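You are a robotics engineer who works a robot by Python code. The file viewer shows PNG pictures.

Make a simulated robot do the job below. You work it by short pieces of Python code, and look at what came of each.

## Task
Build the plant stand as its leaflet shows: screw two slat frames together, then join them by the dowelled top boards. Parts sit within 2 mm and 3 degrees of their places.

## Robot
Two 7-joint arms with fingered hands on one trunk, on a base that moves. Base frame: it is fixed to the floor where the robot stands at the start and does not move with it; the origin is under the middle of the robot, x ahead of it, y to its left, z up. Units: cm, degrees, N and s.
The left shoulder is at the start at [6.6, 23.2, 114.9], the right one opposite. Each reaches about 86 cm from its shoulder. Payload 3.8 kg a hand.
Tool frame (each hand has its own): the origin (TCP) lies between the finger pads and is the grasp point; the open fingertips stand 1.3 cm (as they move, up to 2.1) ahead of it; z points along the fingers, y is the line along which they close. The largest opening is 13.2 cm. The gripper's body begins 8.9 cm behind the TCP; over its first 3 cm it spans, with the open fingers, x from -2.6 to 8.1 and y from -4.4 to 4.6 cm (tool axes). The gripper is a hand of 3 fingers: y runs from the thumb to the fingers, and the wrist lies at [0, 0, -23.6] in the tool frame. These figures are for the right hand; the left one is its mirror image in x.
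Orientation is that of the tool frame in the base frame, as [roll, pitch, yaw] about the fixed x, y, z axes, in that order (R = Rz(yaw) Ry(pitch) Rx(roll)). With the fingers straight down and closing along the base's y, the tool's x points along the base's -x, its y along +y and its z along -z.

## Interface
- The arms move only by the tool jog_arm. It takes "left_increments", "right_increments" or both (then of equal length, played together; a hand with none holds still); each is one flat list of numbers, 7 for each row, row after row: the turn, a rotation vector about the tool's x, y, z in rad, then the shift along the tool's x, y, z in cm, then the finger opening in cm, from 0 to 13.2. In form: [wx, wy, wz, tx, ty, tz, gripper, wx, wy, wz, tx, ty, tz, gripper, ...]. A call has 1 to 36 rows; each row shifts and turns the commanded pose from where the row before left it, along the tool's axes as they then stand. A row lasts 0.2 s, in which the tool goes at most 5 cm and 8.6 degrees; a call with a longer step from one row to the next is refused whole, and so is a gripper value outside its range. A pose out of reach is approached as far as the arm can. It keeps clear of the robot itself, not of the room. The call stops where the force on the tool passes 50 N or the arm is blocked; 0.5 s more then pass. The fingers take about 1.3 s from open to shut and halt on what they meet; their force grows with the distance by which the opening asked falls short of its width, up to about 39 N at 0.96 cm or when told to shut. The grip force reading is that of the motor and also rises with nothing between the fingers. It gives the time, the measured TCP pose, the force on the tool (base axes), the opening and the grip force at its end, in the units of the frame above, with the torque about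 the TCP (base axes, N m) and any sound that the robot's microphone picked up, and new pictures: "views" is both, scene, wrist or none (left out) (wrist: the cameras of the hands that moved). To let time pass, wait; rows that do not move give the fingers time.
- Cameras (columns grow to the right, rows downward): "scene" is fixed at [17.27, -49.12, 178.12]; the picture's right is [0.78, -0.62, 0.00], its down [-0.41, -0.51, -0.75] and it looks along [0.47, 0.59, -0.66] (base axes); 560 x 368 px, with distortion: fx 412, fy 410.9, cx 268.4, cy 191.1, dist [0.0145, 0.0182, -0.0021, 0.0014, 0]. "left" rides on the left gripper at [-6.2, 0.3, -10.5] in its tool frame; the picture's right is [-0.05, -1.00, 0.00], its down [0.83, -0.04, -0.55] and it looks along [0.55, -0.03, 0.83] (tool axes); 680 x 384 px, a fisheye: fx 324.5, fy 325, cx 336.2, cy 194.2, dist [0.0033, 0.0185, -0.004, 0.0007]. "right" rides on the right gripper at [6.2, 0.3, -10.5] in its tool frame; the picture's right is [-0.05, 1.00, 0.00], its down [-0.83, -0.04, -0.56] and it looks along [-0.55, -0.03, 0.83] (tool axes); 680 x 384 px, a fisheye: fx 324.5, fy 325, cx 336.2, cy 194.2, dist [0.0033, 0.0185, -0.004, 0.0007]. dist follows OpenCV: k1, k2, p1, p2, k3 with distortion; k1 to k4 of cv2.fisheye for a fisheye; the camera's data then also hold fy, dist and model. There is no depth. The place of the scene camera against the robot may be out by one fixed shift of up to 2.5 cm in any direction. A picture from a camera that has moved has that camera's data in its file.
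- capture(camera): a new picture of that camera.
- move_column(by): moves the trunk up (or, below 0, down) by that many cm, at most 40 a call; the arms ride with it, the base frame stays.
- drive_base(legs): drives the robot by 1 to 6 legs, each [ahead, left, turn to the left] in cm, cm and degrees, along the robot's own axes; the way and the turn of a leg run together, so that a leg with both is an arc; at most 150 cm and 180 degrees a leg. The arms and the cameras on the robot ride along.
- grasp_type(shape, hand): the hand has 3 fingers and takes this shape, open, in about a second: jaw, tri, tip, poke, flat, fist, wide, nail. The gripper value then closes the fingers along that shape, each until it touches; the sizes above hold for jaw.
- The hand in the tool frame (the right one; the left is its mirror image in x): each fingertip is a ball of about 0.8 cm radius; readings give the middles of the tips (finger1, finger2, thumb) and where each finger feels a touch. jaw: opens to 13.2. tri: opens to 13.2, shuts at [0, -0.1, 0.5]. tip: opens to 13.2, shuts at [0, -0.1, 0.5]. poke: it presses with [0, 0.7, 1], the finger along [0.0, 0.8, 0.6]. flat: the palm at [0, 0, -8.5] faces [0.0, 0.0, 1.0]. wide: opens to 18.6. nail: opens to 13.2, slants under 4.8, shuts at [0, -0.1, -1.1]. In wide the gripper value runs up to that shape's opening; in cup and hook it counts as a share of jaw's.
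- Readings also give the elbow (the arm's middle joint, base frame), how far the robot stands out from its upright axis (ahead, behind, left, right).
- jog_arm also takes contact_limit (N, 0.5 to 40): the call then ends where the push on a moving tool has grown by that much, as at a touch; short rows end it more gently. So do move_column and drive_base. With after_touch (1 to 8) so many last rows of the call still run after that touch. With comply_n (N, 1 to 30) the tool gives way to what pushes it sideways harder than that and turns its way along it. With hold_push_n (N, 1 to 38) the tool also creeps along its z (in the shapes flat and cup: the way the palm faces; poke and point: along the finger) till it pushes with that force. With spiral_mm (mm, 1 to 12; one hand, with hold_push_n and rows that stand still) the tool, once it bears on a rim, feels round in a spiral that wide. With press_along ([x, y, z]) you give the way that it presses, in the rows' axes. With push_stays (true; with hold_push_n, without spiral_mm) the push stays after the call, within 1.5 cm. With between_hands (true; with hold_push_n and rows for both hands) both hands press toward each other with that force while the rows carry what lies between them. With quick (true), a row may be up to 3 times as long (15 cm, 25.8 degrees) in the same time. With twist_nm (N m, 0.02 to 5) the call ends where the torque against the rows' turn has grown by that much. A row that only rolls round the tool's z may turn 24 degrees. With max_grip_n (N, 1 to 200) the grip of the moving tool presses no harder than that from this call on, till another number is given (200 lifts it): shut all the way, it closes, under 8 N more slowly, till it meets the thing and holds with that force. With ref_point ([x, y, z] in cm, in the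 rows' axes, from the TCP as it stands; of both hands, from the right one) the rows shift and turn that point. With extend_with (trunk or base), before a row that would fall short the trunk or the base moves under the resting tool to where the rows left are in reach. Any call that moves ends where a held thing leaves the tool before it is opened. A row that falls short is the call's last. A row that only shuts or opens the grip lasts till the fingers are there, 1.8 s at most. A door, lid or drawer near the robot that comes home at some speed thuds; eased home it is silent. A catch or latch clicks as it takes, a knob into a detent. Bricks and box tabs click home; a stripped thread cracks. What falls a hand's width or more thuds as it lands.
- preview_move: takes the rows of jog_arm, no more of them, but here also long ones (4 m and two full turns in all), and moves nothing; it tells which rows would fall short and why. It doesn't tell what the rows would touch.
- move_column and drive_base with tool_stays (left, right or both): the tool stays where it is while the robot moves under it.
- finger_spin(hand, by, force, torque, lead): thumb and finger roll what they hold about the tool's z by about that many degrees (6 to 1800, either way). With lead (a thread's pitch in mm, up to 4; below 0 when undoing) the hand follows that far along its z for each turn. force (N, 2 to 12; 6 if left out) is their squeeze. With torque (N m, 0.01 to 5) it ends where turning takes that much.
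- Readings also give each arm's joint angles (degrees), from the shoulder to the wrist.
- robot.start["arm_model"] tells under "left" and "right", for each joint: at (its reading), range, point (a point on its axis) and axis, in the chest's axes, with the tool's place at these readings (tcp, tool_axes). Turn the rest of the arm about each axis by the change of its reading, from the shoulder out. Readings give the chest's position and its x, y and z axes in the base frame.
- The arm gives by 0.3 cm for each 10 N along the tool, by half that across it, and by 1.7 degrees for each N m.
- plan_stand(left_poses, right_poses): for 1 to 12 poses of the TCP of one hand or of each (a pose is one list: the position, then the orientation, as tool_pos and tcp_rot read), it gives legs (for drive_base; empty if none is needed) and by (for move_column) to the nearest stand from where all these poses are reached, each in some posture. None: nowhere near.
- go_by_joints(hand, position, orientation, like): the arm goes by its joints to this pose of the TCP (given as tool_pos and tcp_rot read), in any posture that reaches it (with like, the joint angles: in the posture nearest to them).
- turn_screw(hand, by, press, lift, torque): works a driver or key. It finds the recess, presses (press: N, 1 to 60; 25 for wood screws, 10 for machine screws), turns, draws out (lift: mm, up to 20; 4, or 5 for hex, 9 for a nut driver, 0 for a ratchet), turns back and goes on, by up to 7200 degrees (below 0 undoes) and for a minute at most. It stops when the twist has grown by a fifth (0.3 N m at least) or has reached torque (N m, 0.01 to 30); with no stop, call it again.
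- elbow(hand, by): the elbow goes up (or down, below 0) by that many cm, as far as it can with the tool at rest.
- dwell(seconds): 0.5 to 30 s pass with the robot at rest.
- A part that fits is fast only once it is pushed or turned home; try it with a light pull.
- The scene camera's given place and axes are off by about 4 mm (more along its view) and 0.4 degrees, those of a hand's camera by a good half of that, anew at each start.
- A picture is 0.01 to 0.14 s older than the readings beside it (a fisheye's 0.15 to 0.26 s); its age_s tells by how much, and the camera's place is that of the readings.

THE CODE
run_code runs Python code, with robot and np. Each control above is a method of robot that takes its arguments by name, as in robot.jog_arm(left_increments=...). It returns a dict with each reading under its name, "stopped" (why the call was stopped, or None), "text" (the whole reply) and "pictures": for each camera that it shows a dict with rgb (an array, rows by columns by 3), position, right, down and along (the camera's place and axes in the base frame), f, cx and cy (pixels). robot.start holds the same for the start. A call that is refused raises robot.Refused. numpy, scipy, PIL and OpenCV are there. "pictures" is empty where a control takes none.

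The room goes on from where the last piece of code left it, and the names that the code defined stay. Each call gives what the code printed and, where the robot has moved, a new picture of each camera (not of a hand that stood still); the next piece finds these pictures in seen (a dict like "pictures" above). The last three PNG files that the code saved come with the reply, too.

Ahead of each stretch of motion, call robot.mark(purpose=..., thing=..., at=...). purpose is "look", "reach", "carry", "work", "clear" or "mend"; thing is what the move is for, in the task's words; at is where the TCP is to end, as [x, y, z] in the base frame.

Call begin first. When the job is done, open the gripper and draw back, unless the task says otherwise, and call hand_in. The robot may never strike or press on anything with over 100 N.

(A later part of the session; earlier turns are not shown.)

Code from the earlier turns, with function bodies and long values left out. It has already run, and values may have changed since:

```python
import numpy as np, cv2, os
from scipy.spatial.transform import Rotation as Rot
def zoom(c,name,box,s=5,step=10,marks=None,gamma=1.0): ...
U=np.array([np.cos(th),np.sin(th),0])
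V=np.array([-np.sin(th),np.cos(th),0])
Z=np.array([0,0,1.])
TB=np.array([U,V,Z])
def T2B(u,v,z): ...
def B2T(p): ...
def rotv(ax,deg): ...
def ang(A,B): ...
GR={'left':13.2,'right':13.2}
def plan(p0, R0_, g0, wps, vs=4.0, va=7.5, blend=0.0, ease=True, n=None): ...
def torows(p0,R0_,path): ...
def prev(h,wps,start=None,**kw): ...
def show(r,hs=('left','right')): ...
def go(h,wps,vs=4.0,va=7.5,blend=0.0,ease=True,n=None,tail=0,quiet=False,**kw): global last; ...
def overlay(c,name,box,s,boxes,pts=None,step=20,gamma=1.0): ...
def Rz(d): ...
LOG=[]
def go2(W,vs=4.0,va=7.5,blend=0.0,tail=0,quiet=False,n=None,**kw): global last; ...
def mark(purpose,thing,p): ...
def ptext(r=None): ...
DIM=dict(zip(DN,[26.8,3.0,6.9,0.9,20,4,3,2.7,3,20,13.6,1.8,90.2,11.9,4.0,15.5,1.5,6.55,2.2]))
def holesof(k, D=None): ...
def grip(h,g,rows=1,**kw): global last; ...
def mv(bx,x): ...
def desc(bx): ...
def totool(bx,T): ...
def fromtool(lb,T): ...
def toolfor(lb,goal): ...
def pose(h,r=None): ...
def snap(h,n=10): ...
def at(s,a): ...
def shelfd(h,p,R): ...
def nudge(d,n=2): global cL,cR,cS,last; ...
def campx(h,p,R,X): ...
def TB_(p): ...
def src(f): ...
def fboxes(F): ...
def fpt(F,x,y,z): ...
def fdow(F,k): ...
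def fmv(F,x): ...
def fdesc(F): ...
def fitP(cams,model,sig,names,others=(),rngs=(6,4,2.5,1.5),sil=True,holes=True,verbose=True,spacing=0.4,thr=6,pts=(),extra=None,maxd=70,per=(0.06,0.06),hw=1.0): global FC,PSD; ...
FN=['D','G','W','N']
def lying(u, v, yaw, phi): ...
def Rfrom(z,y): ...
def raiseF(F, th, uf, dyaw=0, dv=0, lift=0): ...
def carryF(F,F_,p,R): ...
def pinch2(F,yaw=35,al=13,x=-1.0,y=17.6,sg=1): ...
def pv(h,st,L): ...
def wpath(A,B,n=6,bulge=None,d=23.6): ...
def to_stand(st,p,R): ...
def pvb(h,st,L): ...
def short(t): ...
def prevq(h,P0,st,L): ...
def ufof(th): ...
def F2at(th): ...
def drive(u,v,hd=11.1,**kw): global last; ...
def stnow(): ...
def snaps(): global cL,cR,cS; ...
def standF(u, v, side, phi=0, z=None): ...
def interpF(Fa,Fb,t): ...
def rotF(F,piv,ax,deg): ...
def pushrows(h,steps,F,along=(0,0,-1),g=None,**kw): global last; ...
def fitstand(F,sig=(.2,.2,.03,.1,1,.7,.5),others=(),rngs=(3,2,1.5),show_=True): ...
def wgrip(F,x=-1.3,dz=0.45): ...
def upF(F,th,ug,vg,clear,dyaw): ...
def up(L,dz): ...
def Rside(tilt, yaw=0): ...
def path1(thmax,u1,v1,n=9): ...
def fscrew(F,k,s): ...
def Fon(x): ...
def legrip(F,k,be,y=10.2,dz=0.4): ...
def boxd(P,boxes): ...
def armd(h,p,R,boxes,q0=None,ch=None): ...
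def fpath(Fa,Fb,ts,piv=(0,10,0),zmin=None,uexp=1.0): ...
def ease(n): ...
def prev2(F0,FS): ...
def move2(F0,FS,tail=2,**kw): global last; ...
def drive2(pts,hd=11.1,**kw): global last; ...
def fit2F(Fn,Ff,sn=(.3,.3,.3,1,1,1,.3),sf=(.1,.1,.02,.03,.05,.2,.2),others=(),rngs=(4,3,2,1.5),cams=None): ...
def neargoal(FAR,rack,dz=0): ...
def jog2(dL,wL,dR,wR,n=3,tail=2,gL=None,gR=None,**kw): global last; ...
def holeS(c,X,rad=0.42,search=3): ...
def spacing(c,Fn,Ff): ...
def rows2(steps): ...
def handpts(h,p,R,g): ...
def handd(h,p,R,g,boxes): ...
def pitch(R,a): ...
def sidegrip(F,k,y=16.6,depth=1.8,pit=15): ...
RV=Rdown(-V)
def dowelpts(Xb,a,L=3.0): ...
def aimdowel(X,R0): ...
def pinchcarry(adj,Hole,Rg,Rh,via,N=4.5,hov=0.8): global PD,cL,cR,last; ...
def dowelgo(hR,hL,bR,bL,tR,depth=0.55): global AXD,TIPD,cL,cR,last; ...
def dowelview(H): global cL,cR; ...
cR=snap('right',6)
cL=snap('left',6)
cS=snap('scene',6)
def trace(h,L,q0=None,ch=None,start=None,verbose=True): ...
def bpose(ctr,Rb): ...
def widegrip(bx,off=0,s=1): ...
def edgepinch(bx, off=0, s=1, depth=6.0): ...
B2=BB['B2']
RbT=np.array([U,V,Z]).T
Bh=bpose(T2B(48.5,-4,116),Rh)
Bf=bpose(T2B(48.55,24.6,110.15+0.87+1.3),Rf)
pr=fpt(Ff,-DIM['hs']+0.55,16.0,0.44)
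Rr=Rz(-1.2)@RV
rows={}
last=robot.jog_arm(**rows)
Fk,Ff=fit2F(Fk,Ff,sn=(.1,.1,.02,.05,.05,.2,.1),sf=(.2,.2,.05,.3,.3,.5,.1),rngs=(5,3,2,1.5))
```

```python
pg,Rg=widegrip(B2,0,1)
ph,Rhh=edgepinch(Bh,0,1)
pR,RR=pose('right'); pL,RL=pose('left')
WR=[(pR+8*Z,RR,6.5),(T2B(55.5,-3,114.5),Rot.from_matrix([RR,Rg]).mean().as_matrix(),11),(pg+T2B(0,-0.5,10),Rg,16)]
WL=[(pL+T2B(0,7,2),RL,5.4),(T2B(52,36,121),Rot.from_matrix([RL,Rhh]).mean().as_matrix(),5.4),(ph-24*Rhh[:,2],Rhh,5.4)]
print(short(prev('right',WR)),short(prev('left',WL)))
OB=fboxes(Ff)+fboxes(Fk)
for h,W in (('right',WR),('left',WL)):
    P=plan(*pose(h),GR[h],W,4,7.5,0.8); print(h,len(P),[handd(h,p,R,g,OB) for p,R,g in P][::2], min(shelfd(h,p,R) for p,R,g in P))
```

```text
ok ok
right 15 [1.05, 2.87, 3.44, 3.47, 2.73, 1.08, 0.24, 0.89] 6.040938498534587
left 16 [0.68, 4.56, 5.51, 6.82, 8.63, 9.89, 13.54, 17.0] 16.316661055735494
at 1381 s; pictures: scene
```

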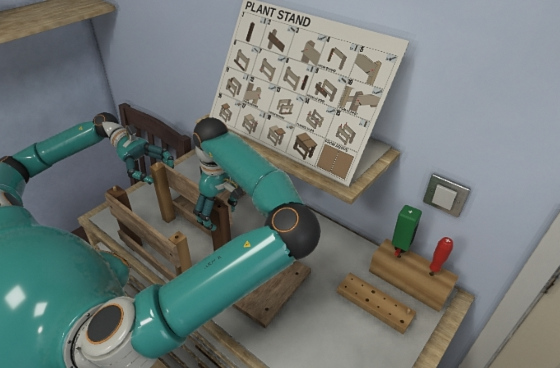

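```python
WR=[(pR+8*Z,RR,6.5),(T2B(55.5,-7,114.5),Rot.from_matrix([RR,Rg]).mean().as_matrix(),11),(pg+T2B(0,-0.8,9),Rg,15.6)]
P=plan(*pose('right'),GR['right'],WR,4,7.5,0.8); print([handd('right',p,R,g,OB) for p,R,g in P])
mark('reach','top board',pg)
go2({'right':WR,'left':WL},blend=0.8,tail=2)
print(last['right_fingertips'])
snaps()
x=fitP([cR,cS],lambda x:[mv(B2,x)],[.3,.3,.02,.05,.05,1],['B2'],others=OB); B2=mv(B2,x); print(desc(B2))
```

```text
[1.05, 1.22, 2.86, 3.37, 3.47, 3.94, 4.77, 5.69, 5.53, 4.46, 3.09, 1.77, 1.5, 1.42, 1.39]
right T [ 55.95  -9.49 100.35] rot [179.8, -0.3, -164.5] F [0.5, -0.2, -0.4] w 15.66 gf 0.0 J [122.0, 81.8, -91.1, 116.3, -70.5, 83.8, 143.7]
  err [ 0.09 -0.06 -0.23] 0.34 t 1385.3
left T [ 48.57  16.81 130.45] rot [-125.1, -0.1, -168.9] F [0.4, -0.8, -0.1] w 5.34 gf 0.1 J [115.4, 72.5, -40.3, 108.0, -44.0, 69.7, -10.8]
  err [0.04 0.07 0.05] 0.13 t 1385.3
[[1.19, 8.6, -0.19], [-1.2, 8.61, -0.12], [-0.06, -8.74, -0.29]]
fit [('right', 113, 0.27, 0.91), ('scene', 48, 0.31, 0.92)] holes [[-0.3, 0.3]]
 x [-0.15 -0.01 -0.01  0.   -0.01 -0.15] sd [0.06 0.05 0.02 0.05 0.05 0.1 ] cam [-0.    0.08 -0.1  -0.   -0.01  0.   -0.    0.   -0.   -0.   -0.   -0.  ]
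ctr [55.71 -8.56 91.06] rpy [-0.   -0.01  4.07]
at 1385 s; pictures: scene, right, left
```

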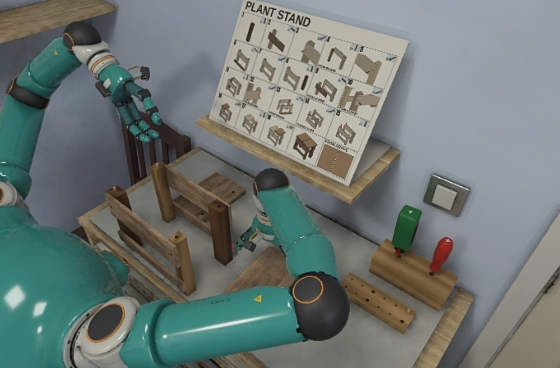

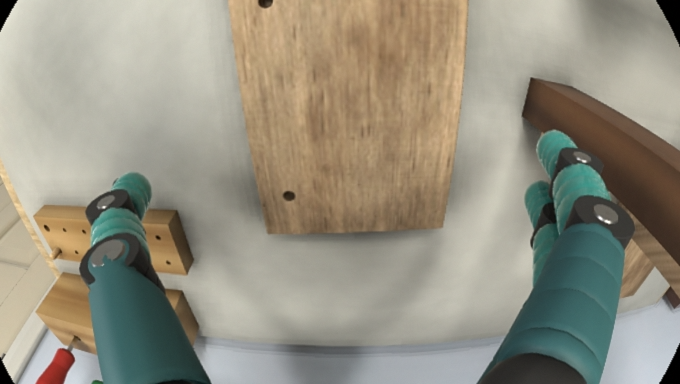

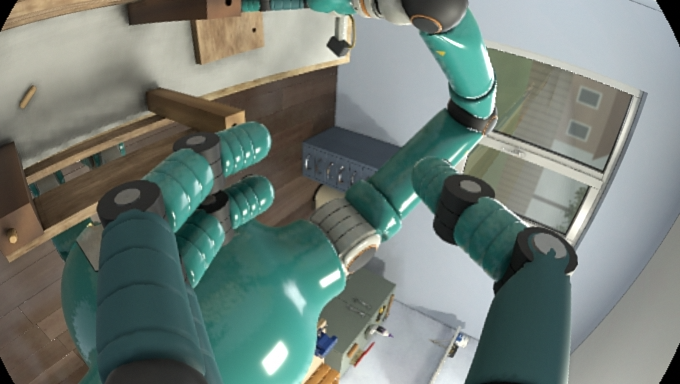

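```python
pg,Rg=widegrip(B2,0.8,1); pg[2]=91.47
mark('reach','top board',pg)
go('right',[(pg+3*Z,Rg,15.3),(pg,Rg,14.9)],vs=2.5,blend=0.5,tail=1)
print(last['right_fingertips'],last.get('right_touch'))
grip('right',12.0,max_grip_n=200)
p,R=pose('right')
mark('carry','top board',widegrip(Bh,0.8,1)[0])
go('right',[(p+2.5*Z,R,12.0)],vs=0.8,tail=2); ptext(); print(last['right_fingertips'],last['right_wrist_torque'])
snaps()
x=fitP([cR,cS],lambda x:[mv((B2[0]+2.5*Z,B2[1],B2[2]),x)],[.3,.3,.3,2,2,1.5],['B2'],others=OB); Bn=mv((B2[0]+2.5*Z,B2[1],B2[2]),x); print(desc(Bn))
LB=totool(Bn,pose('right')); print(LB[0],LB[1].round(3))
```

```text
right T [56.38 -8.36 91.63] rot [-179.7, 0.2, -165.1] F [-0.1, -0.3, 0.5] w 14.72 gf 0.1 J [112.7, 77.3, -94.3, 118.0, -80.8, 74.2, 148.5]
  err [-0.13  0.1   0.15] 0.44 t 1387.2
[[1.24, 8.29, 0.11], [-1.24, 8.16, 0.09], [-0.03, -8.27, -0.15]] None
right grip 12.59 30.4 F [0.0, 1.9, 2.2] tips [[1.16, 6.99, 0.53], [-1.23, 7.08, 0.47], [-0.07, -7.79, 0.27]] 
right_touch: [[1.06, 6.49, 0.26], [-1.18, 6.47, 0.27], [0.03, -7.24, 0.17]]
stops so far: 2, the hardest at 83 N
right T [56.48 -8.44 94.19] rot [-179.8, 0.2, -165.1] F [0.7, 0.0, -2.7] w 12.55 gf 22.2 J [114.8, 78.4, -92.6, 117.8, -78.1, 77.1, 147.6]
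  err [ 0.06 -0.13 -0.15] 0.51 t 1390.0
right_touch: [[1.1, 6.47, 0.37], [-1.21, 6.57, 0.28], [-0.06, -7.22, 0.16]]
stops so far: 2, the hardest at 83 N
[[1.16, 6.99, 0.53], [-1.18, 7.03, 0.36], [0.01, -7.76, 0.14]] [-0.02, -0.01, -0.01]
fit [('right', 98, 0.13, 0.97), ('scene', 23, 0.41, 0.83)] holes [[0.7, 0.8]]
 x [ 0.   -0.33 -0.11  1.09 -0.72 -0.15] sd [0.06 0.05 0.06 0.16 0.1  0.08] cam [-0.04  0.    0.02 -0.   -0.01 -0.01 -0.01 -0.01  0.    0.01 -0.01  0.  ]
ctr [55.71 -8.89 93.45] rpy [ 1.04 -0.81  3.92]
[ 0.82 -0.37  0.66] [[-1.    0.    0.01]
 [ 0.    1.   -0.02]
 [-0.01 -0.02 -1.  ]]
at 1390 s; pictures: scene, right
```

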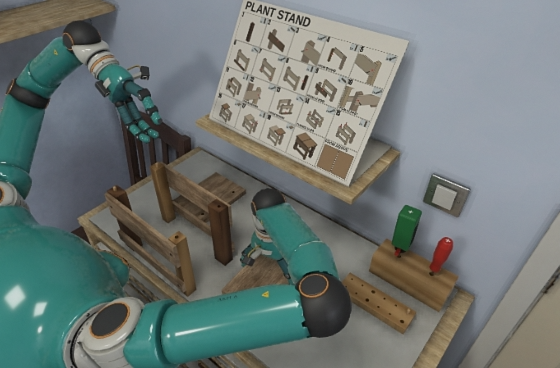

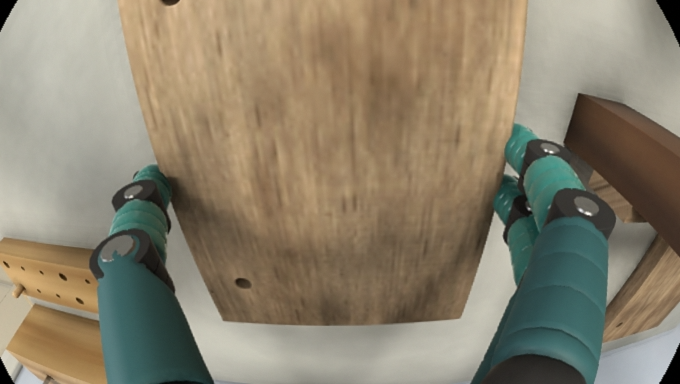

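```python
def inhand(h,Bg,key,cams=None,sig=(.3,.3,.3,2,2,1.5),others=(),rngs=(6,4,2.5,1.5)):
    x=fitP(cams or [cR if h=='right' else cL,cS],lambda x:[mv(Bg,x)],list(sig),[key],others=others,rngs=rngs); Bn=mv(Bg,x); lb=totool(Bn,pose(h))
    print(desc(Bn),'in tool',lb[0],lb[1].round(3).tolist()); return Bn,lb
last=robot.dwell(seconds=2.0); show(last,('right',)); ptext(); print(last['right_fingertips'])
cR=snap('right',4); cS=snap('scene',4)
Bn,LB=inhand('right',Bn,'B2',others=OB)
```

```text
right T [56.46 -8.44 94.15] rot [-179.8, 0.2, -165.1] F [0.2, -0.3, -2.0] w 12.55 gf 22.4 J [114.8, 78.4, -92.6, 117.8, -78.1, 77.1, 147.6]
right_touch: [[1.16, 6.53, 0.29], [-1.21, 6.51, 0.17], [0.01, -7.15, 0.22]]
stops so far: 2, the hardest at 83 N
[[1.24, 7.02, 0.43], [-1.18, 7.03, 0.36], [-0.07, -7.81, 0.27]]
fit [('right', 98, 0.15, 0.97), ('scene', 23, 0.4, 0.83)] holes [[0.4, 0.5]]
 x [-0.04 -0.   -0.05  0.19 -0.27  0.24] sd [0.06 0.05 0.06 0.15 0.11 0.09] cam [-0.02  0.01  0.01 -0.   -0.   -0.   -0.01 -0.   -0.    0.   -0.    0.  ]
ctr [55.67 -8.89 93.4 ] rpy [ 1.21 -1.09  4.15] in tool [ 0.85 -0.38  0.68] [[-1.0, 0.007, 0.015], [0.006, 1.0, -0.024], [-0.015, -0.024, -1.0]]
at 1392 s; pictures: scene
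```

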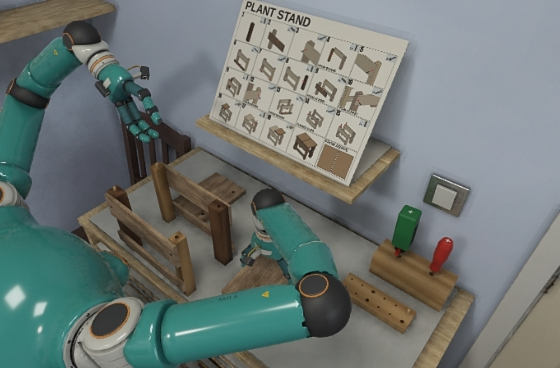

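```python
Rs=[c for c in LOG if c['kind']=='right']
a,b=Rs[-2]['rgb'].astype(np.float32).mean(2),Rs[-1]['rgb'].astype(np.float32).mean(2)
for (x0,y0) in ((200,20),(420,20),(220,250),(400,250),(310,130),(120,170),(500,120)):
    s=cv2.phaseCorrelate(a[y0:y0+64,x0:x0+64].copy(),b[y0:y0+64,x0:x0+64].copy(),cv2.createHanningWindow((64,64),cv2.CV_32F)); print((x0,y0),np.round(s[0],2),round(s[1],2))
zoom(cR,'a.png',(110,130,220,240),8,10); zoom(cR,'b.png',(470,100,590,240),7,10)
```

```text
(200, 20) [0.29 0.01] 1.1
(420, 20) [ 0.04 -0.08] 1.12
(220, 250) [ 0.36 -0.12] 1.01
(400, 250) [ 0.29 -0.08] 1.1
(310, 130) [ 0.23 -0.04] 1.03
(120, 170) [ 0.48 -0.18] 1.0
(500, 120) [0.37 0.11] 0.95
at 1392 s; pictures: a.png, b.png
```

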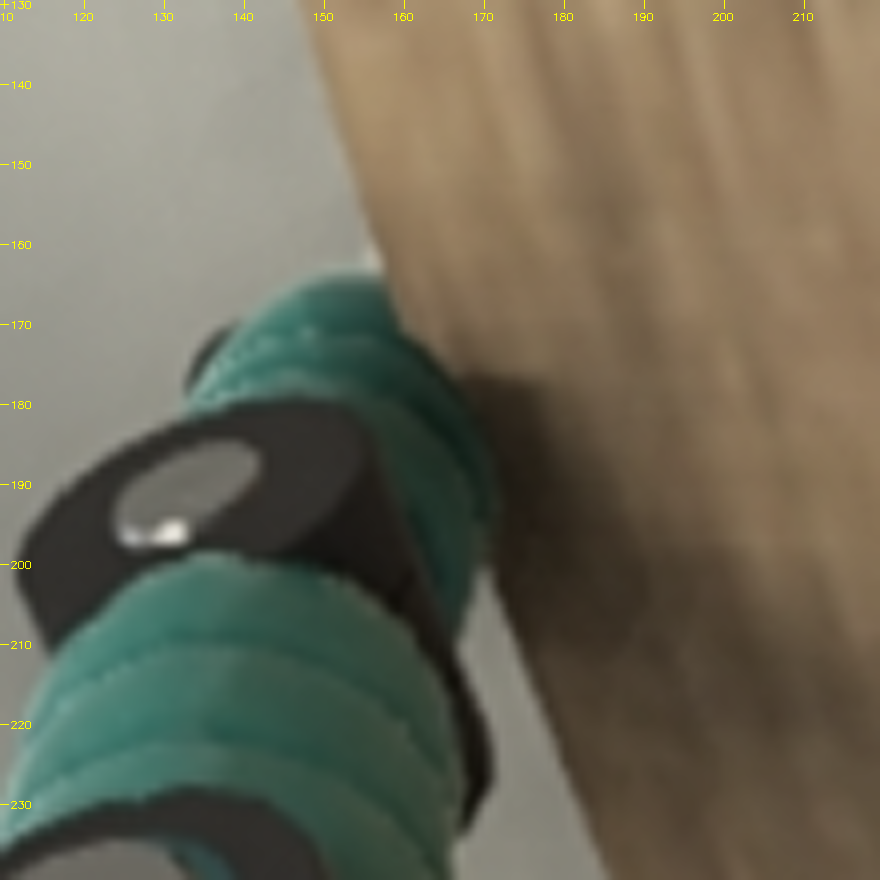

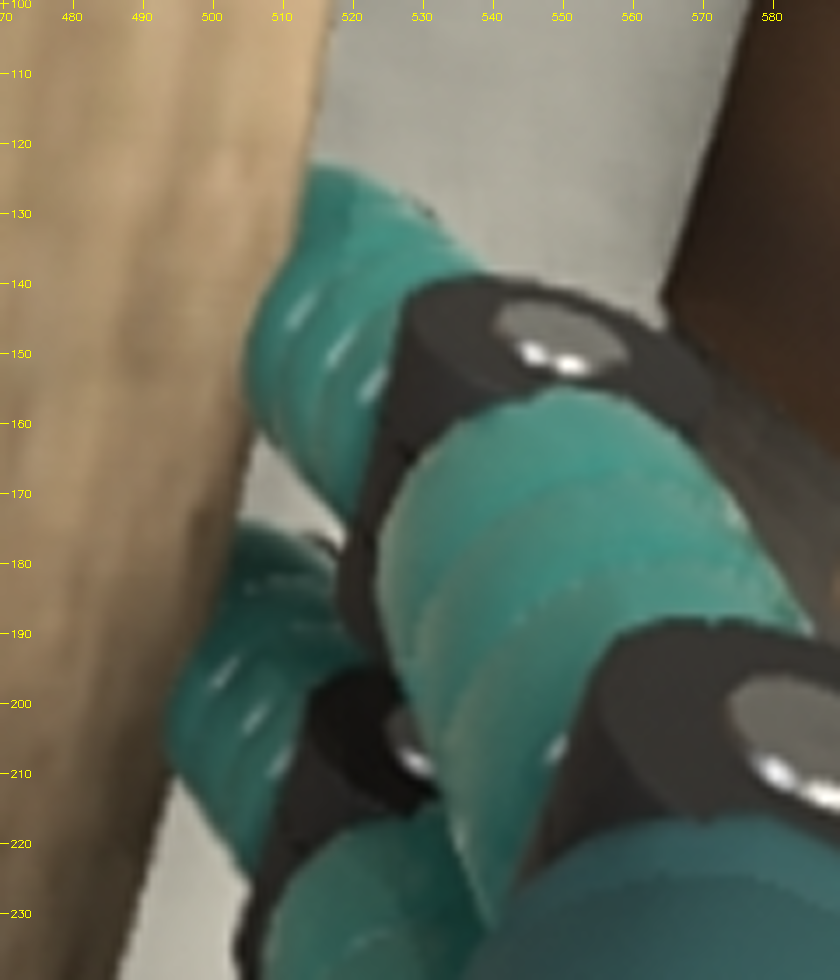

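```python
def boardpts(bx,n=9):
    c,R,d=bx; t=np.linspace(-.5,.5,n); P=[[a,s*.5,z*.5] for a in t for s in (1,-1) for z in (1,-1)]+[[s*.5,a,z*.5] for a in t for s in (1,-1) for z in (1,-1)]
    return c+(np.array(P)*d)@R.T
def sm(t): t=np.clip(t,0,1); return t*t*(3-2*t)
aH=55; CH=T2B(50,-15,99.0)
Rh=rotv(U,aH)@Rz(180)@RbT; Bh=bpose(CH,Rh)
def turnpath(B0,n=28):
    out=[]; yaw0=np.degrees(np.arctan2(*(TB@B0[1])[[1,0],0]))
    E=(Rz(yaw0)@RbT).T@B0[1]
    for t in np.linspace(0,1,n+1)[1:]:
        e=0.75*t+0.25*sm(t) if True else t
        ya=yaw0+(180-yaw0)*np.interp(t,[0,.07,.14,.86,.93,1],[0,.02,.07,.93,.98,1]); a=aH*sm((t-0.3)/0.7)
        Ee=Rot.from_rotvec(Rot.from_matrix(E).as_rotvec()*(1-t)).as_matrix()
        Rb=rotv(U,a)@Rz(ya)@RbT@Ee; c=B0[0]+(CH-B0[0])*sm(t/0.45); c[2]=0
        low=(boardpts(bpose(c,Rb))[:,2]).min(); c[2]=92.7-low; out.append(bpose(c,Rb))
    return out
TP=turnpath(Bn); Bh=TP[-1]; print(desc(Bh))
PR=[(*toolfor(LB,b),12.0) for b in TP]
print([round(boxd(boardpts(b),OB),1) for b in TP]); print([round(ang(PR[i][1],PR[i+1][1]),1) for i in range(len(PR)-1)],[round(float(np.linalg.norm(PR[i][0]-PR[i+1][0])),1) for i in range(len(PR)-1)])
print([round(float((handpts('right',*q)[0][:,2]).min()),1) for q in PR])
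print(short(robot.preview_move(right_increments=torows(*pose('right'),PR))['text']))
trace('right',[q[:2] for q in PR[3::6]])
ph,Rhh=edgepinch(Bh,-2.5,1,5.6); pf,Rff=edgepinch(Bf,-2.5,1,5.6)
Rm=rotv(Rhh[:,2],-90)@Rhh; Rm2=rotv(U,-35)@rotv(Rhh[:,2],-160)@Rhh
WLp=[(ph-16*Rhh[:,2],Rhh),(ph,Rhh),(ph+T2B(0,1,10),rotv(Rhh[:,2],-20)@Rhh),(T2B(47,-5,122),rotv(U,-10)@Rm),(T2B(46.5,12,122),Rm2),(pf+3*Z,Rff),(pf,Rff)]
trace('left',WLp); print(short(prev('left',[(p,R,5) for p,R in WLp])))
print([handd('left',p,R,g,OB) for p,R,g in plan(*pose('left'),5,[(p,R,4) for p,R in WLp[:2]])])
```

```text
ctr [ 50.   -15.    98.77] rpy [-55.   0. 180.]
[6.0, 6.2, 6.2, 6.1, 5.5, 4.7, 4.9, 5.3, 6.1, 7.5, 8.3, 8.3, 8.7, 8.8, 8.2, 7.9, 7.9, 8.4, 9.4, 9.9, 10.2, 10.8, 11.7, 12.7, 13.5, 14.1, 14.3, 14.4]
[1.9, 4.5, 4.7, 7.5, 7.5, 7.5, 7.5, 7.5, 7.5, 7.7, 7.8, 8.0, 8.2, 8.3, 8.4, 8.5, 8.6, 8.6, 8.6, 8.5, 8.4, 8.2, 8.1, 5.3, 4.9, 2.3, 1.9] [0.4, 0.6, 0.8, 0.9, 1.0, 1.0, 1.0, 0.9, 0.8, 0.7, 0.6, 0.5, 0.5, 0.8, 0.9, 0.9, 0.8, 0.7, 0.5, 0.3, 0.1, 0.3, 0.6, 0.4, 0.5, 0.2, 0.3]
[94.0, 94.0, 94.0, 94.0, 94.0, 94.0, 93.9, 93.9, 93.9, 94.2, 94.5, 94.9, 95.3, 95.5, 96.0, 96.5, 96.9, 97.1, 97.2, 97.1, 96.7, 96.2, 95.5, 94.6, 94.0, 93.4, 93.1, 92.9]
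ok
  r [55.  -9.7 94.5] q [115.  82. -92. 121. -78.  78. 135.] err 0.0 elbow [ 38. -34. 124.]
  r [ 50.7 -13.4  94.7] q [110.  93. -88. 130. -79.  78.  87.] err 0.0 elbow [ 33. -37. 123.]
  r [ 49.4 -14.5  98. ] q [104. 108. -81. 128. -62.  70.  23.] err 0.0 elbow [ 25. -40. 124.]
  r [ 49.1 -15.4 101.1] q [ 97. 116. -85. 118. -32.  64. -54.] err 0.0 elbow [ 21. -40. 124.]
  r [ 49.1 -15.8  98.8] q [  91.  114.  -92.  113.  -16.   63. -102.] err 0.0 elbow [ 22. -40. 123.]
  l [ 52.5  -4.9 113.2] q [125.  33. -67.  92. -70.  65.  -0.] err 0.0 elbow [ 50.  38. 126.]
  l [ 52.5 -14.1 100.1] q [119.  16. -76.  82. -82.  54.   2.] err 0.0 elbow [ 50.  29. 120.]
  l [ 52.5 -13.1 110.1] q [126.  19. -69.  79. -74.  63.  19.] err 0.0 elbow [ 49.  30. 125.]
  l [ 47.  -5. 122.] q [131.  39. -61. 100. -66.  59.  98.] err 0.0 elbow [ 48.  40. 130.]
  l [ 46.5  12.  122. ] q [115.  83. -64. 131. -36.  29. 133.] err 0.0 elbow [ 37.  62. 125.]
  l [ 46.   26.2 115.3] q [ 53. 109. -38. 133.  25.  46.  69.] err 0.0 elbow [ 24.  69. 123.]
  l [ 46.   26.2 112.3] q [ 50. 106. -39. 133.  23.  45.  65.] err 0.0 elbow [ 25.  69. 121.]
1,2,3,4,5|the arm would meet the other|2.9/2.0
[17.24, 15.4, 12.3, 9.51, 7.17, 4.97, 4.05, 3.03, 2.78, 4.43, 5.02, 5.94, 5.61]
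at 1392 s; pictures: scene
```

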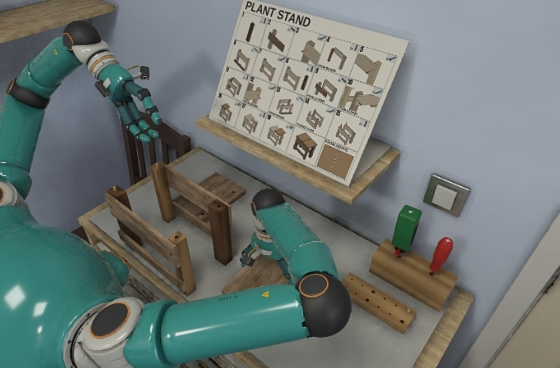

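```python
TP=turnpath(Bn,31); Bh=TP[-1]; PR=[(*toolfor(LB,b),12.0) for b in TP]; PR+=[PR[-1]]*2
ph,Rhh=edgepinch(Bh,-2.5,1,5.6)
pL,RL=pose('left')
PL=[(pL,RL,5.4)]*17+plan(pL,RL,5.4,[(T2B(51,4,124),Rot.from_matrix([RL,Rhh]).mean().as_matrix(),5.0),(ph-13*Rhh[:,2],Rhh,4.6)],blend=1.0,n=14); PL+=[PL[-1]]*2
print([handd('left',*q,OB) for q in PL[17:]]); print([handd('left',*q,[b]) for q,b in zip(PL[17:],TP[17:])])
rows=dict(left_increments=torows(pL,RL,PL),right_increments=torows(*pose('right'),PR))
t=short(robot.preview_move(**rows)['text']); print(t)
if t=='ok':
    mark('carry','top board',PR[-1][0])
    last=robot.jog_arm(**rows); GR['left']=4.6; show(last); ptext(); print(last['right_fingertips'])
    cR=snap('right',2); cL=snap('left',2); cS=snap('scene',2)
    Bn,LB2=inhand('right',fromtool(LB,pose('right')),'B2',cams=[cR,cL,cS],others=OB)
```

```text
[17.6, 16.68, 15.21, 13.53, 12.08, 10.75, 9.24, 7.52, 5.91, 4.81, 3.75, 2.66, 2.34, 2.59, 2.59, 2.59]
[32.31, 29.26, 26.07, 23.21, 20.72, 18.73, 17.25, 16.23, 15.19, 13.66, 11.71, 9.64, 7.84, 6.88]
ok
left T [ 52.52  -6.48 110.6 ] rot [-144.9, 0.0, -169.1] F [0.5, -0.1, 0.5] w 4.57 gf 0.1 J [125.7, 30.8, -69.4, 91.5, -71.5, 61.9, 0.3]
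right T [ 49.19 -15.83  98.77] rot [-123.6, -0.3, 10.1] F [-0.7, 0.3, -2.0] w 12.5 gf 20.3 J [106.8, 114.8, -106.1, 112.8, -18.4, 63.8, -100.4]
right_touch: [[1.11, 6.66, 0.17], [-1.2, 6.68, 0.19], [0.04, -7.02, 0.33]]
stops so far: 2, the hardest at 83 N
[[1.14, 7.23, 0.36], [-1.17, 7.24, 0.35], [-0.03, -7.69, 0.27]]
fit [('right', 52, 0.12, 0.98), ('left', 84, 0.22, 0.96), ('scene', 120, 0.11, 1.0)] holes [[-0.3, 0.0]]
 x [-0.08 -0.02 -0.16 -1.   -0.01 -0.22] sd [0.04 0.04 0.04 0.18 0.09 0.07] cam [-0.09 -0.04  0.05  0.   -0.02 -0.    0.04 -0.03  0.02  0.01  0.02 -0.01  0.01  0.01 -0.01 -0.01  0.01 -0.  ]
ctr [ 49.94 -14.99  98.61] rpy [-54.03   0.17 179.74] in tool [ 0.76 -0.23  0.75] [[-1.0, 0.005, 0.012], [0.004, 0.999, -0.041], [-0.012, -0.041, -0.999]]
at 1399 s; pictures: scene, right, left
```

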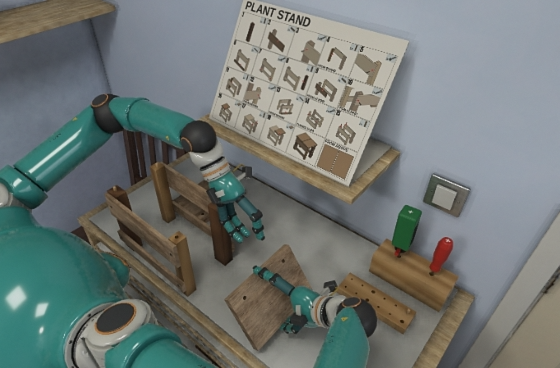

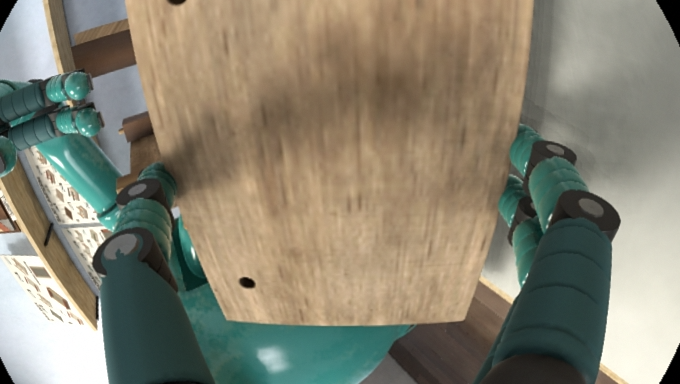

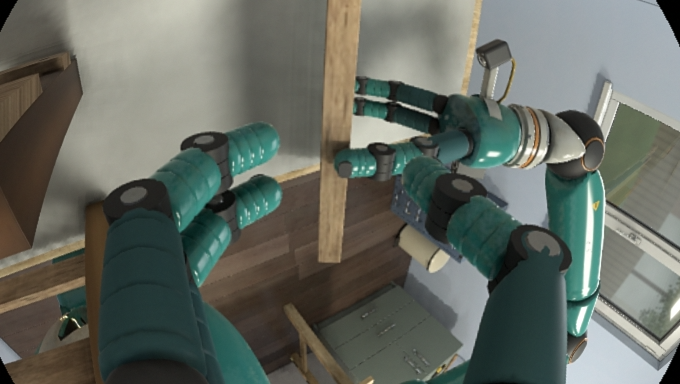

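```python
ph,Rhh=edgepinch(Bn,-2.6,1,5.6)
pL,RL=pose('left')
PL=plan(pL,RL,4.6,[(ph-7*Rhh[:,2],Rhh,4.2),(ph,Rhh,3.4)],vs=3.2)
PL+=[(ph,Rhh,2.4),(ph,Rhh,0.0)]
rows=torows(pL,RL,PL); t=short(robot.preview_move(left_increments=rows)['text']); print(t)
if t=='ok':
    mark('reach','top board',ph)
    last=robot.jog_arm(left_increments=rows,max_grip_n=200); GR['left']=0.0; show(last); ptext(); print(last['left_fingertips'],last['right_fingertips'])
```

```text
ok
left T [ 52.53 -14.23  99.76] rot [-144.2, -0.1, -169.2] F [-0.4, 0.1, 0.7] w 2.12 gf 38.7 J [119.9, 16.3, -76.9, 82.5, -81.4, 52.0, 1.5]
right T [ 49.21 -15.84  98.79] rot [-123.8, -0.4, 10.2] F [-0.4, -1.0, -1.4] w 12.5 gf 19.8 J [106.8, 114.8, -106.1, 112.8, -18.5, 63.8, -100.3]
left_touch: [[-1.12, 1.03, 0.35], [1.16, 1.02, 0.35], [0.0, -0.84, 0.06]]
right_touch: [[1.08, 6.6, 0.18], [-1.2, 6.63, 0.14], [-0.02, -7.04, 0.28]]
stops so far: 2, the hardest at 83 N
[[-1.18, 1.49, 0.23], [1.19, 1.53, 0.4], [-0.03, -1.42, 0.14]] [[1.14, 7.23, 0.36], [-1.17, 7.24, 0.35], [0.0, -7.67, 0.35]]
at 1402 s; pictures: scene, left
```

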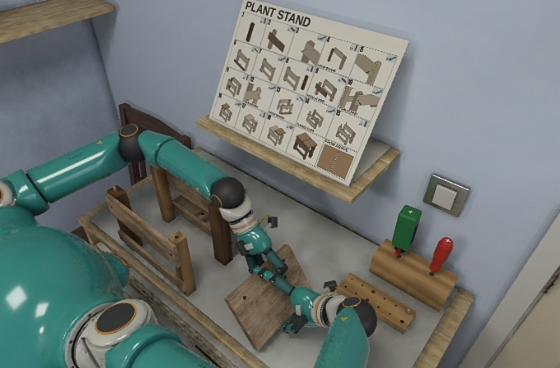

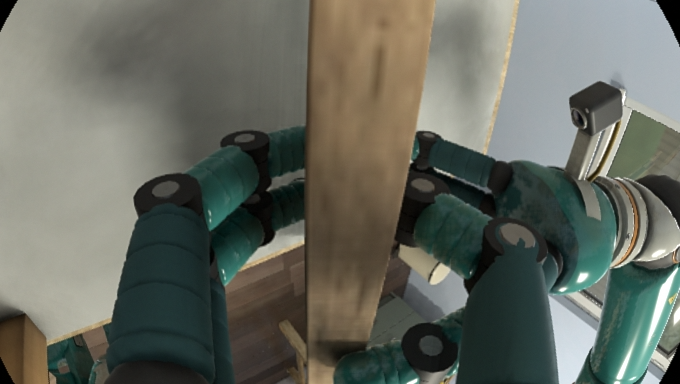

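```python
pR,RR=pose('right')
pb=pR-9*RR[:,2]+T2B(2,-2,0)
mark('clear','top board',pb)
PR=[(pR,RR,13.6),(pR,RR,14.6),(pR-0.6*RR[:,2],RR,14.9)]+plan(pR-0.6*RR[:,2],RR,14.9,[(pR-4*RR[:,2],RR,14.9),(pb,RR,13)],vs=3.5,blend=0.4); PR+=[PR[-1]]*2
last=robot.jog_arm(right_increments=torows(pR,RR,PR)); GR['right']=13; show(last); ptext()
cR=snap('right',4); cL=snap('left',4); cS=snap('scene',4)
Bn,LB=inhand('left',Bn,'B2',cams=[cR,cL,cS],others=OB)
```

```text
left T [ 52.53 -14.25  99.76] rot [-144.1, 0.0, -169.2] F [-0.2, -0.4, -0.3] w 2.09 gf 38.9 J [119.9, 16.3, -77.0, 82.7, -81.6, 51.8, 1.6]
right T [ 51.09 -25.24 103.69] rot [-123.5, -0.4, 10.3] F [-0.5, 0.4, 0.0] w 13.03 gf 0.1 J [106.1, 114.1, -101.3, 91.7, -16.6, 84.6, -102.7]
left_touch: [[-1.1, 0.98, 0.35], [1.22, 1.06, 0.45], [-0.01, -0.8, 0.1]]
stops so far: 2, the hardest at 83 N
fit [('right', 63, 0.15, 0.98), ('left', 49, 0.22, 1.0), ('scene', 129, 0.07, 1.0)] holes [[-0.0, 0.3], [-0.4, -0.2]]
 x [ 0.07 -0.04 -0.02 -1.44 -1.74  0.07] sd [0.04 0.04 0.04 0.32 0.08 0.08] cam [-0.09 -0.03  0.02  0.01 -0.03 -0.01  0.01 -0.03  0.05  0.01  0.01 -0.01  0.    0.01 -0.   -0.01  0.    0.  ]
ctr [ 50.   -15.03  98.58] rpy [-52.59   1.92 179.83] in tool [2.49 0.06 1.46] [[0.999, -0.028, 0.017], [0.017, -0.026, -1.0], [0.028, 0.999, -0.026]]
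at 1405 s; pictures: scene, right
```

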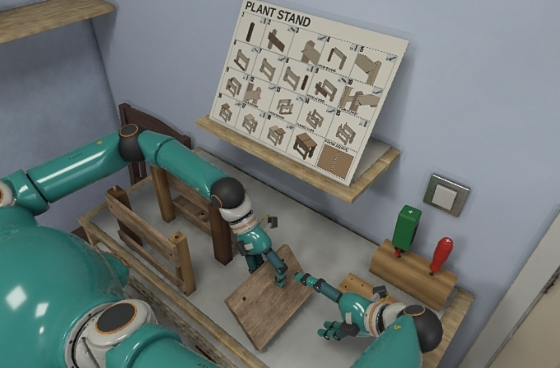

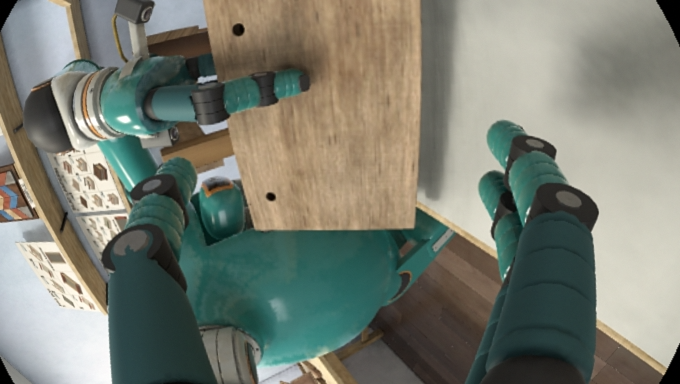

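```python
def boardgoal(A,B,lift=0.0,side=1):
    # A near dowel foot, B far dowel foot; side=+1: holes at the +v edge
    x=B-A; x[2]=0; x/=np.linalg.norm(x); bz=-Z; by=-side*np.cross(Z,x); bx=np.cross(by,bz)
    c=(A+B)/2+by*(DIM['wB']/2-DIM['bo'])+Z*(DIM['tB']/2+lift)
    return bpose(c,np.array([bx,by,bz]).T)
Bgoal=boardgoal(fdow(Fk,'D'),fdow(Ff,'G')); print(desc(Bgoal))
def flippath(B0,B1,sgn,zmid,n=30,ur=0):
    # roll about the board's y by sgn*180 while the rest of the turn is spread out
    out=[]; Rest=B1[1]@(B0[1]@rotv([0,1,0],sgn*180)).T; rv=Rot.from_matrix(Rest).as_rotvec()
    for t in np.linspace(0,1,n+1)[1:]:
        r=np.interp(t,[0,.05,.12,.2,.85,.93,1],[0,.005,.04,.125,.915,.985,1])
        Rb=Rot.from_rotvec(rv*sm((t-0.1)/0.9)).as_matrix()@B0[1]@rotv([0,1,0],sgn*180*r)
        c=B0[0]+(B1[0]-B0[0])*sm((t-0.2)/0.8)+ur*U*np.sin(np.pi*t)
        c[2]=B0[0][2]+(zmid-B0[0][2])*sm(t/0.5)+(B1[0][2]-zmid)*sm((t-0.55)/0.45)
        out.append(bpose(c,Rb))
    return out
Bhov=bpose(Bgoal[0]+3.0*Z,Bgoal[1])
FP=flippath(Bn,Bhov,-1,125,31)
PL=[(*toolfor(LB,b),0.0) for b in FP]
DWB=[(fdow(Fk,'D')+0.5*Z,RbT,np.array([.8,.8,1.0])),(fdow(Ff,'G')+0.5*Z,RbT,np.array([.8,.8,1.0]))]
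print([round(boxd(boardpts(b),OB+DWB),1) for b in FP]); print([handd('left',p,R,1.9,OB+DWB) for p,R,g in PL])
print([round(ang(PL[i][1],PL[i+1][1]),1) for i in range(len(PL)-1)],[round(float(np.linalg.norm(PL[i][0]-PL[i+1][0])),1) for i in range(len(PL)-1)])
print(min(B2T(boardpts(b))[:,2].min() for b in FP),max(B2T(boardpts(b))[:,0].max() for b in FP),min(shelfd('left',p,R) for p,R,g in PL))
print([handd('right',*pose('right'),13,[b]) for b in FP[:14]])
trace('left',[q[:2] for q in PL[3::3]])
print(short(robot.preview_move(left_increments=torows(*pose('left'),PL))['text']))
```

```text
ctr [ 48.47  24.63 111.04] rpy [180.    0.   -0.3]
[14.2, 14.0, 13.7, 13.3, 12.4, 11.5, 10.7, 9.9, 9.1, 8.8, 8.6, 8.3, 7.9, 7.6, 7.0, 6.4, 6.3, 5.1, 4.1, 3.3, 2.7, 2.7, 3.2, 2.9, 3.0, 3.1, 3.0, 2.6, 2.7, 2.6, 2.7]
[5.42, 5.9, 6.77, 7.21, 7.53, 8.2, 8.56, 8.26, 8.13, 8.49, 9.21, 10.09, 10.79, 11.34, 11.43, 11.5, 11.98, 10.99, 10.01, 8.41, 6.41, 4.81, 3.61, 3.0, 2.97, 3.05, 2.37, 1.71, 1.28, 1.18, 1.05]
[1.6, 2.9, 3.8, 6.2, 6.3, 7.0, 7.3, 7.3, 7.4, 7.5, 7.5, 7.6, 7.6, 7.7, 7.7, 7.7, 7.7, 7.7, 7.7, 7.6, 7.6, 7.5, 7.5, 7.4, 7.3, 6.0, 5.3, 4.6, 1.4, 1.3] [0.8, 1.3, 1.7, 1.9, 2.2, 2.3, 2.4, 2.5, 2.5, 2.5, 2.4, 2.3, 2.2, 2.2, 2.2, 2.3, 2.3, 2.4, 2.4, 2.4, 2.4, 2.3, 2.2, 2.0, 1.8, 1.6, 1.3, 1.0, 0.7, 0.2]
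92.70201112872068 60.17520225837762 5.91271762935007
[8.81, 8.53, 8.05, 6.98, 5.68, 4.16, 2.59, 1.21, 1.49, 3.62, 5.64, 7.98, 10.43, 12.79]
  l [ 52.5 -13.9 103.9] q [123.  18. -74.  82. -78.  55.   9.] err 0.0 elbow [ 50.  30. 122.]
  l [ 52.3 -13.1 110.3] q [126.  21. -69.  82. -74.  57.  28.] err 0.0 elbow [ 50.  31. 124.]
  l [ 51.6 -10.2 117.1] q [127.  29. -64.  88. -70.  57.  49.] err 0.0 elbow [ 50.  36. 126.]
  l [ 50.6  -5.2 122.1] q [125.  41. -59.  98. -67.  53.  72.] err 0.0 elbow [ 49.  42. 127.]
  l [ 49.5   1.1 123.5] q [118.  54. -56. 112. -64.  44.  92.] err 0.0 elbow [ 48.  50. 125.]
  l [ 48.3   7.9 122.7] q [107.  69. -51. 125. -56.  34. 104.] err 0.0 elbow [ 43.  58. 122.]
  l [ 47.2  14.5 120.3] q [ 86.  83. -40. 133. -37.  27. 101.] err 0.0 elbow [ 37.  65. 117.]
  l [ 46.4  20.3 117.4] q [ 55.  90. -19. 136. -13.  30.  91.] err 0.0 elbow [ 30.  69. 114.]
  l [ 46.   24.4 115. ] q [ 29.  93.  -4. 135.   2.  36.  87.] err 0.0 elbow [ 25.  70. 114.]
  l [ 45.9  26.  114. ] q [ 20.  93.   1. 133.   6.  40.  88.] err 0.0 elbow [ 24.  70. 114.]
ok
at 1405 s; pictures: scene
```

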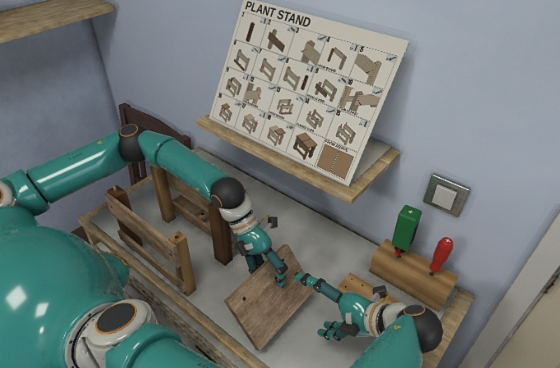

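```python
RU=Rfrom(-Z,-V)   # x=+U
pR,RR=pose('right')
PR=plan(pR,RR,13,[(T2B(51.5,-30,108),Rot.from_matrix([RR,RR,RR,RU]).mean().as_matrix(),4),(T2B(52,-24,120),Rot.from_matrix([RR,RU,RU]).mean().as_matrix(),0.5)],blend=1.0,n=15)
PR+=plan(PR[-1][0],PR[-1][1],0.5,[(T2B(53,-5,123),RU,0.3),(T2B(53.5,19,121),RU,0.3)],blend=1.0,n=18)
PLx=PL+[PL[-1]]*4; PR+=[PR[-1]]*2; FPx=FP+[FP[-1]]*4
def handbox(h,p,R): return (p+R@np.array([(-2.7 if h=='left' else 2.7),0,-13]),R,np.array([11,10.5,24.]))
print([handd('right',*q,[b,handbox('left',*l[:2])]+OB) for q,b,l in zip(PR,FPx,PLx)],min(shelfd('right',p,R) for p,R,g in PR))
rows=dict(left_increments=torows(*pose('left'),PLx),right_increments=torows(pR,RR,PR))
t=short(robot.preview_move(**rows)['text']); print(t,len(PR),len(PLx))
```

```text
[5.09, 5.14, 5.09, 5.31, 6.28, 7.8, 6.76, 6.23, 6.18, 6.28, 5.55, 4.95, 4.68, 4.92, 5.97, 6.93, 7.23, 7.07, 6.82, 6.5, 6.22, 6.1, 6.2, 6.71, 7.36, 8.06, 8.51, 7.96, 7.1, 6.03, 5.17, 4.88, 4.79, 4.79, 4.79] 9.639553545537515
ok 35 35
at 1405 s; pictures: scene
```

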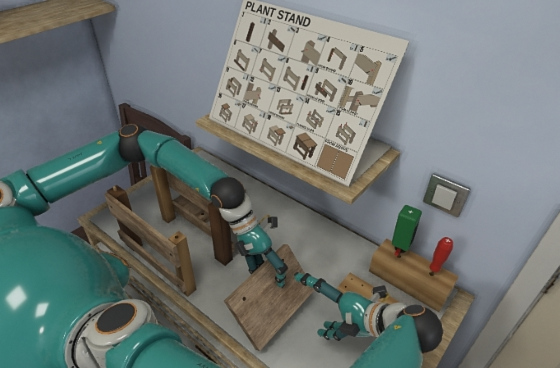

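```python
mark('carry','top board',PL[-1][0])
last=robot.jog_arm(**rows); GR['right']=0.3; show(last); ptext(); print(last['left_fingertips'])
cR=snap('right',4); cL=snap('left',4); cS=snap('scene',4)
def fitBF(Bg,key,Fn,Ff_,sb=(.4,.4,.4,2,2,3),sf=(.05,.05,.02,.05,.05,.1,.05),cams=None,rngs=(6,4,2.5,1.5),others=()):
    x=fitP(cams or [cR,cL,cS],lambda x:[mv(Bg,x[:6])]+fboxes(fmv(Fn,x[6:13]))+fboxes(fmv(Ff_,x[13:20])),list(sb)+list(sf)*2,[key+'*']+FN*2,others=others,rngs=rngs)
    return mv(Bg,x[:6]),fmv(Fn,x[6:13]),fmv(Ff_,x[13:20])
def holerep(B,A_,B_):
    H=B[0]+holesof('B2')@B[1].T; H=H[np.argsort(H@U)]
    print(desc(B),'hole-dowel near',B2T(H[0]-A_),'far',B2T(H[1]-B_),'spacing %.2f'%np.linalg.norm((A_-B_)[:2])); return H
Bn,Fk2,Ff2=fitBF(fromtool(LB,pose('left')),'B2',Fk,Ff)
H=holerep(Bn,fdow(Fk2,'D'),fdow(Ff2,'G')); LB2=totool(Bn,pose('left')); print(LB2[0],LB2[1].round(3))
overlay(dict(FC[0],rgb=cR['rgb']),'a.png',(0,0,680,384),2,[Bn]+fboxes(Fk2)+fboxes(Ff2))
```

```text
left T [ 45.72  26.29 114.16] rot [88.4, 1.0, 12.8] F [0.1, 0.7, -2.2] w 2.05 gf 39.5 J [29.3, 108.9, -16.8, 134.4, 29.4, 44.6, 63.6]
right T [ 53.53  19.14 121.22] rot [-179.9, 0.1, 11.0] F [0.4, 0.0, -1.0] w 0.04 gf 39.3 J [146.7, 35.4, -79.4, 73.9, -52.4, 103.3, -14.6]
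left_touch: [[-1.18, 0.97, 0.29], [1.07, 0.9, 0.36], [0.0, -0.84, 0.21]]
stops so far: 2, the hardest at 83 N
[[-1.2, 1.46, 0.48], [1.24, 1.38, 0.37], [0.02, -1.38, 0.04]]
fit [('right', 349, 0.21, 0.95), ('left', 389, 0.22, 0.91), ('scene', 245, 0.12, 0.95)] holes []
 x [ 0.09 -0.09 -0.02  0.37  1.48  0.31  0.03  0.07 -0.01 -0.02  0.05 -0.03 -0.02  0.06  0.03 -0.   -0.02  0.01 -0.1   0.01] sd [0.03 0.03 0.03 0.21 0.06 0.1  0.03 0.03 0.02 0.04 0.04 0.05 0.05 0.03 0.03 0.02 0.04 0.04 0.05 0.04] cam [ 0.03 -0.05  0.11  0.01  0.14  0.09 -0.17 -0.13  0.14 -0.01  0.05  0.09 -0.03  0.   -0.01 -0.   -0.03 -0.  ]
ctr [ 48.47  24.75 114.23] rpy [-179.77    1.47    0.4 ] hole-dowel near [-0.17 -0.03  3.39] far [-0.14  0.16  3.03] spacing 12.95
[2.58 0.04 1.56] [[ 1.   -0.02 -0.01]
 [-0.01 -0.03 -1.  ]
 [ 0.02  1.   -0.03]]
at 1417 s; pictures: scene, right, left, a.png
```

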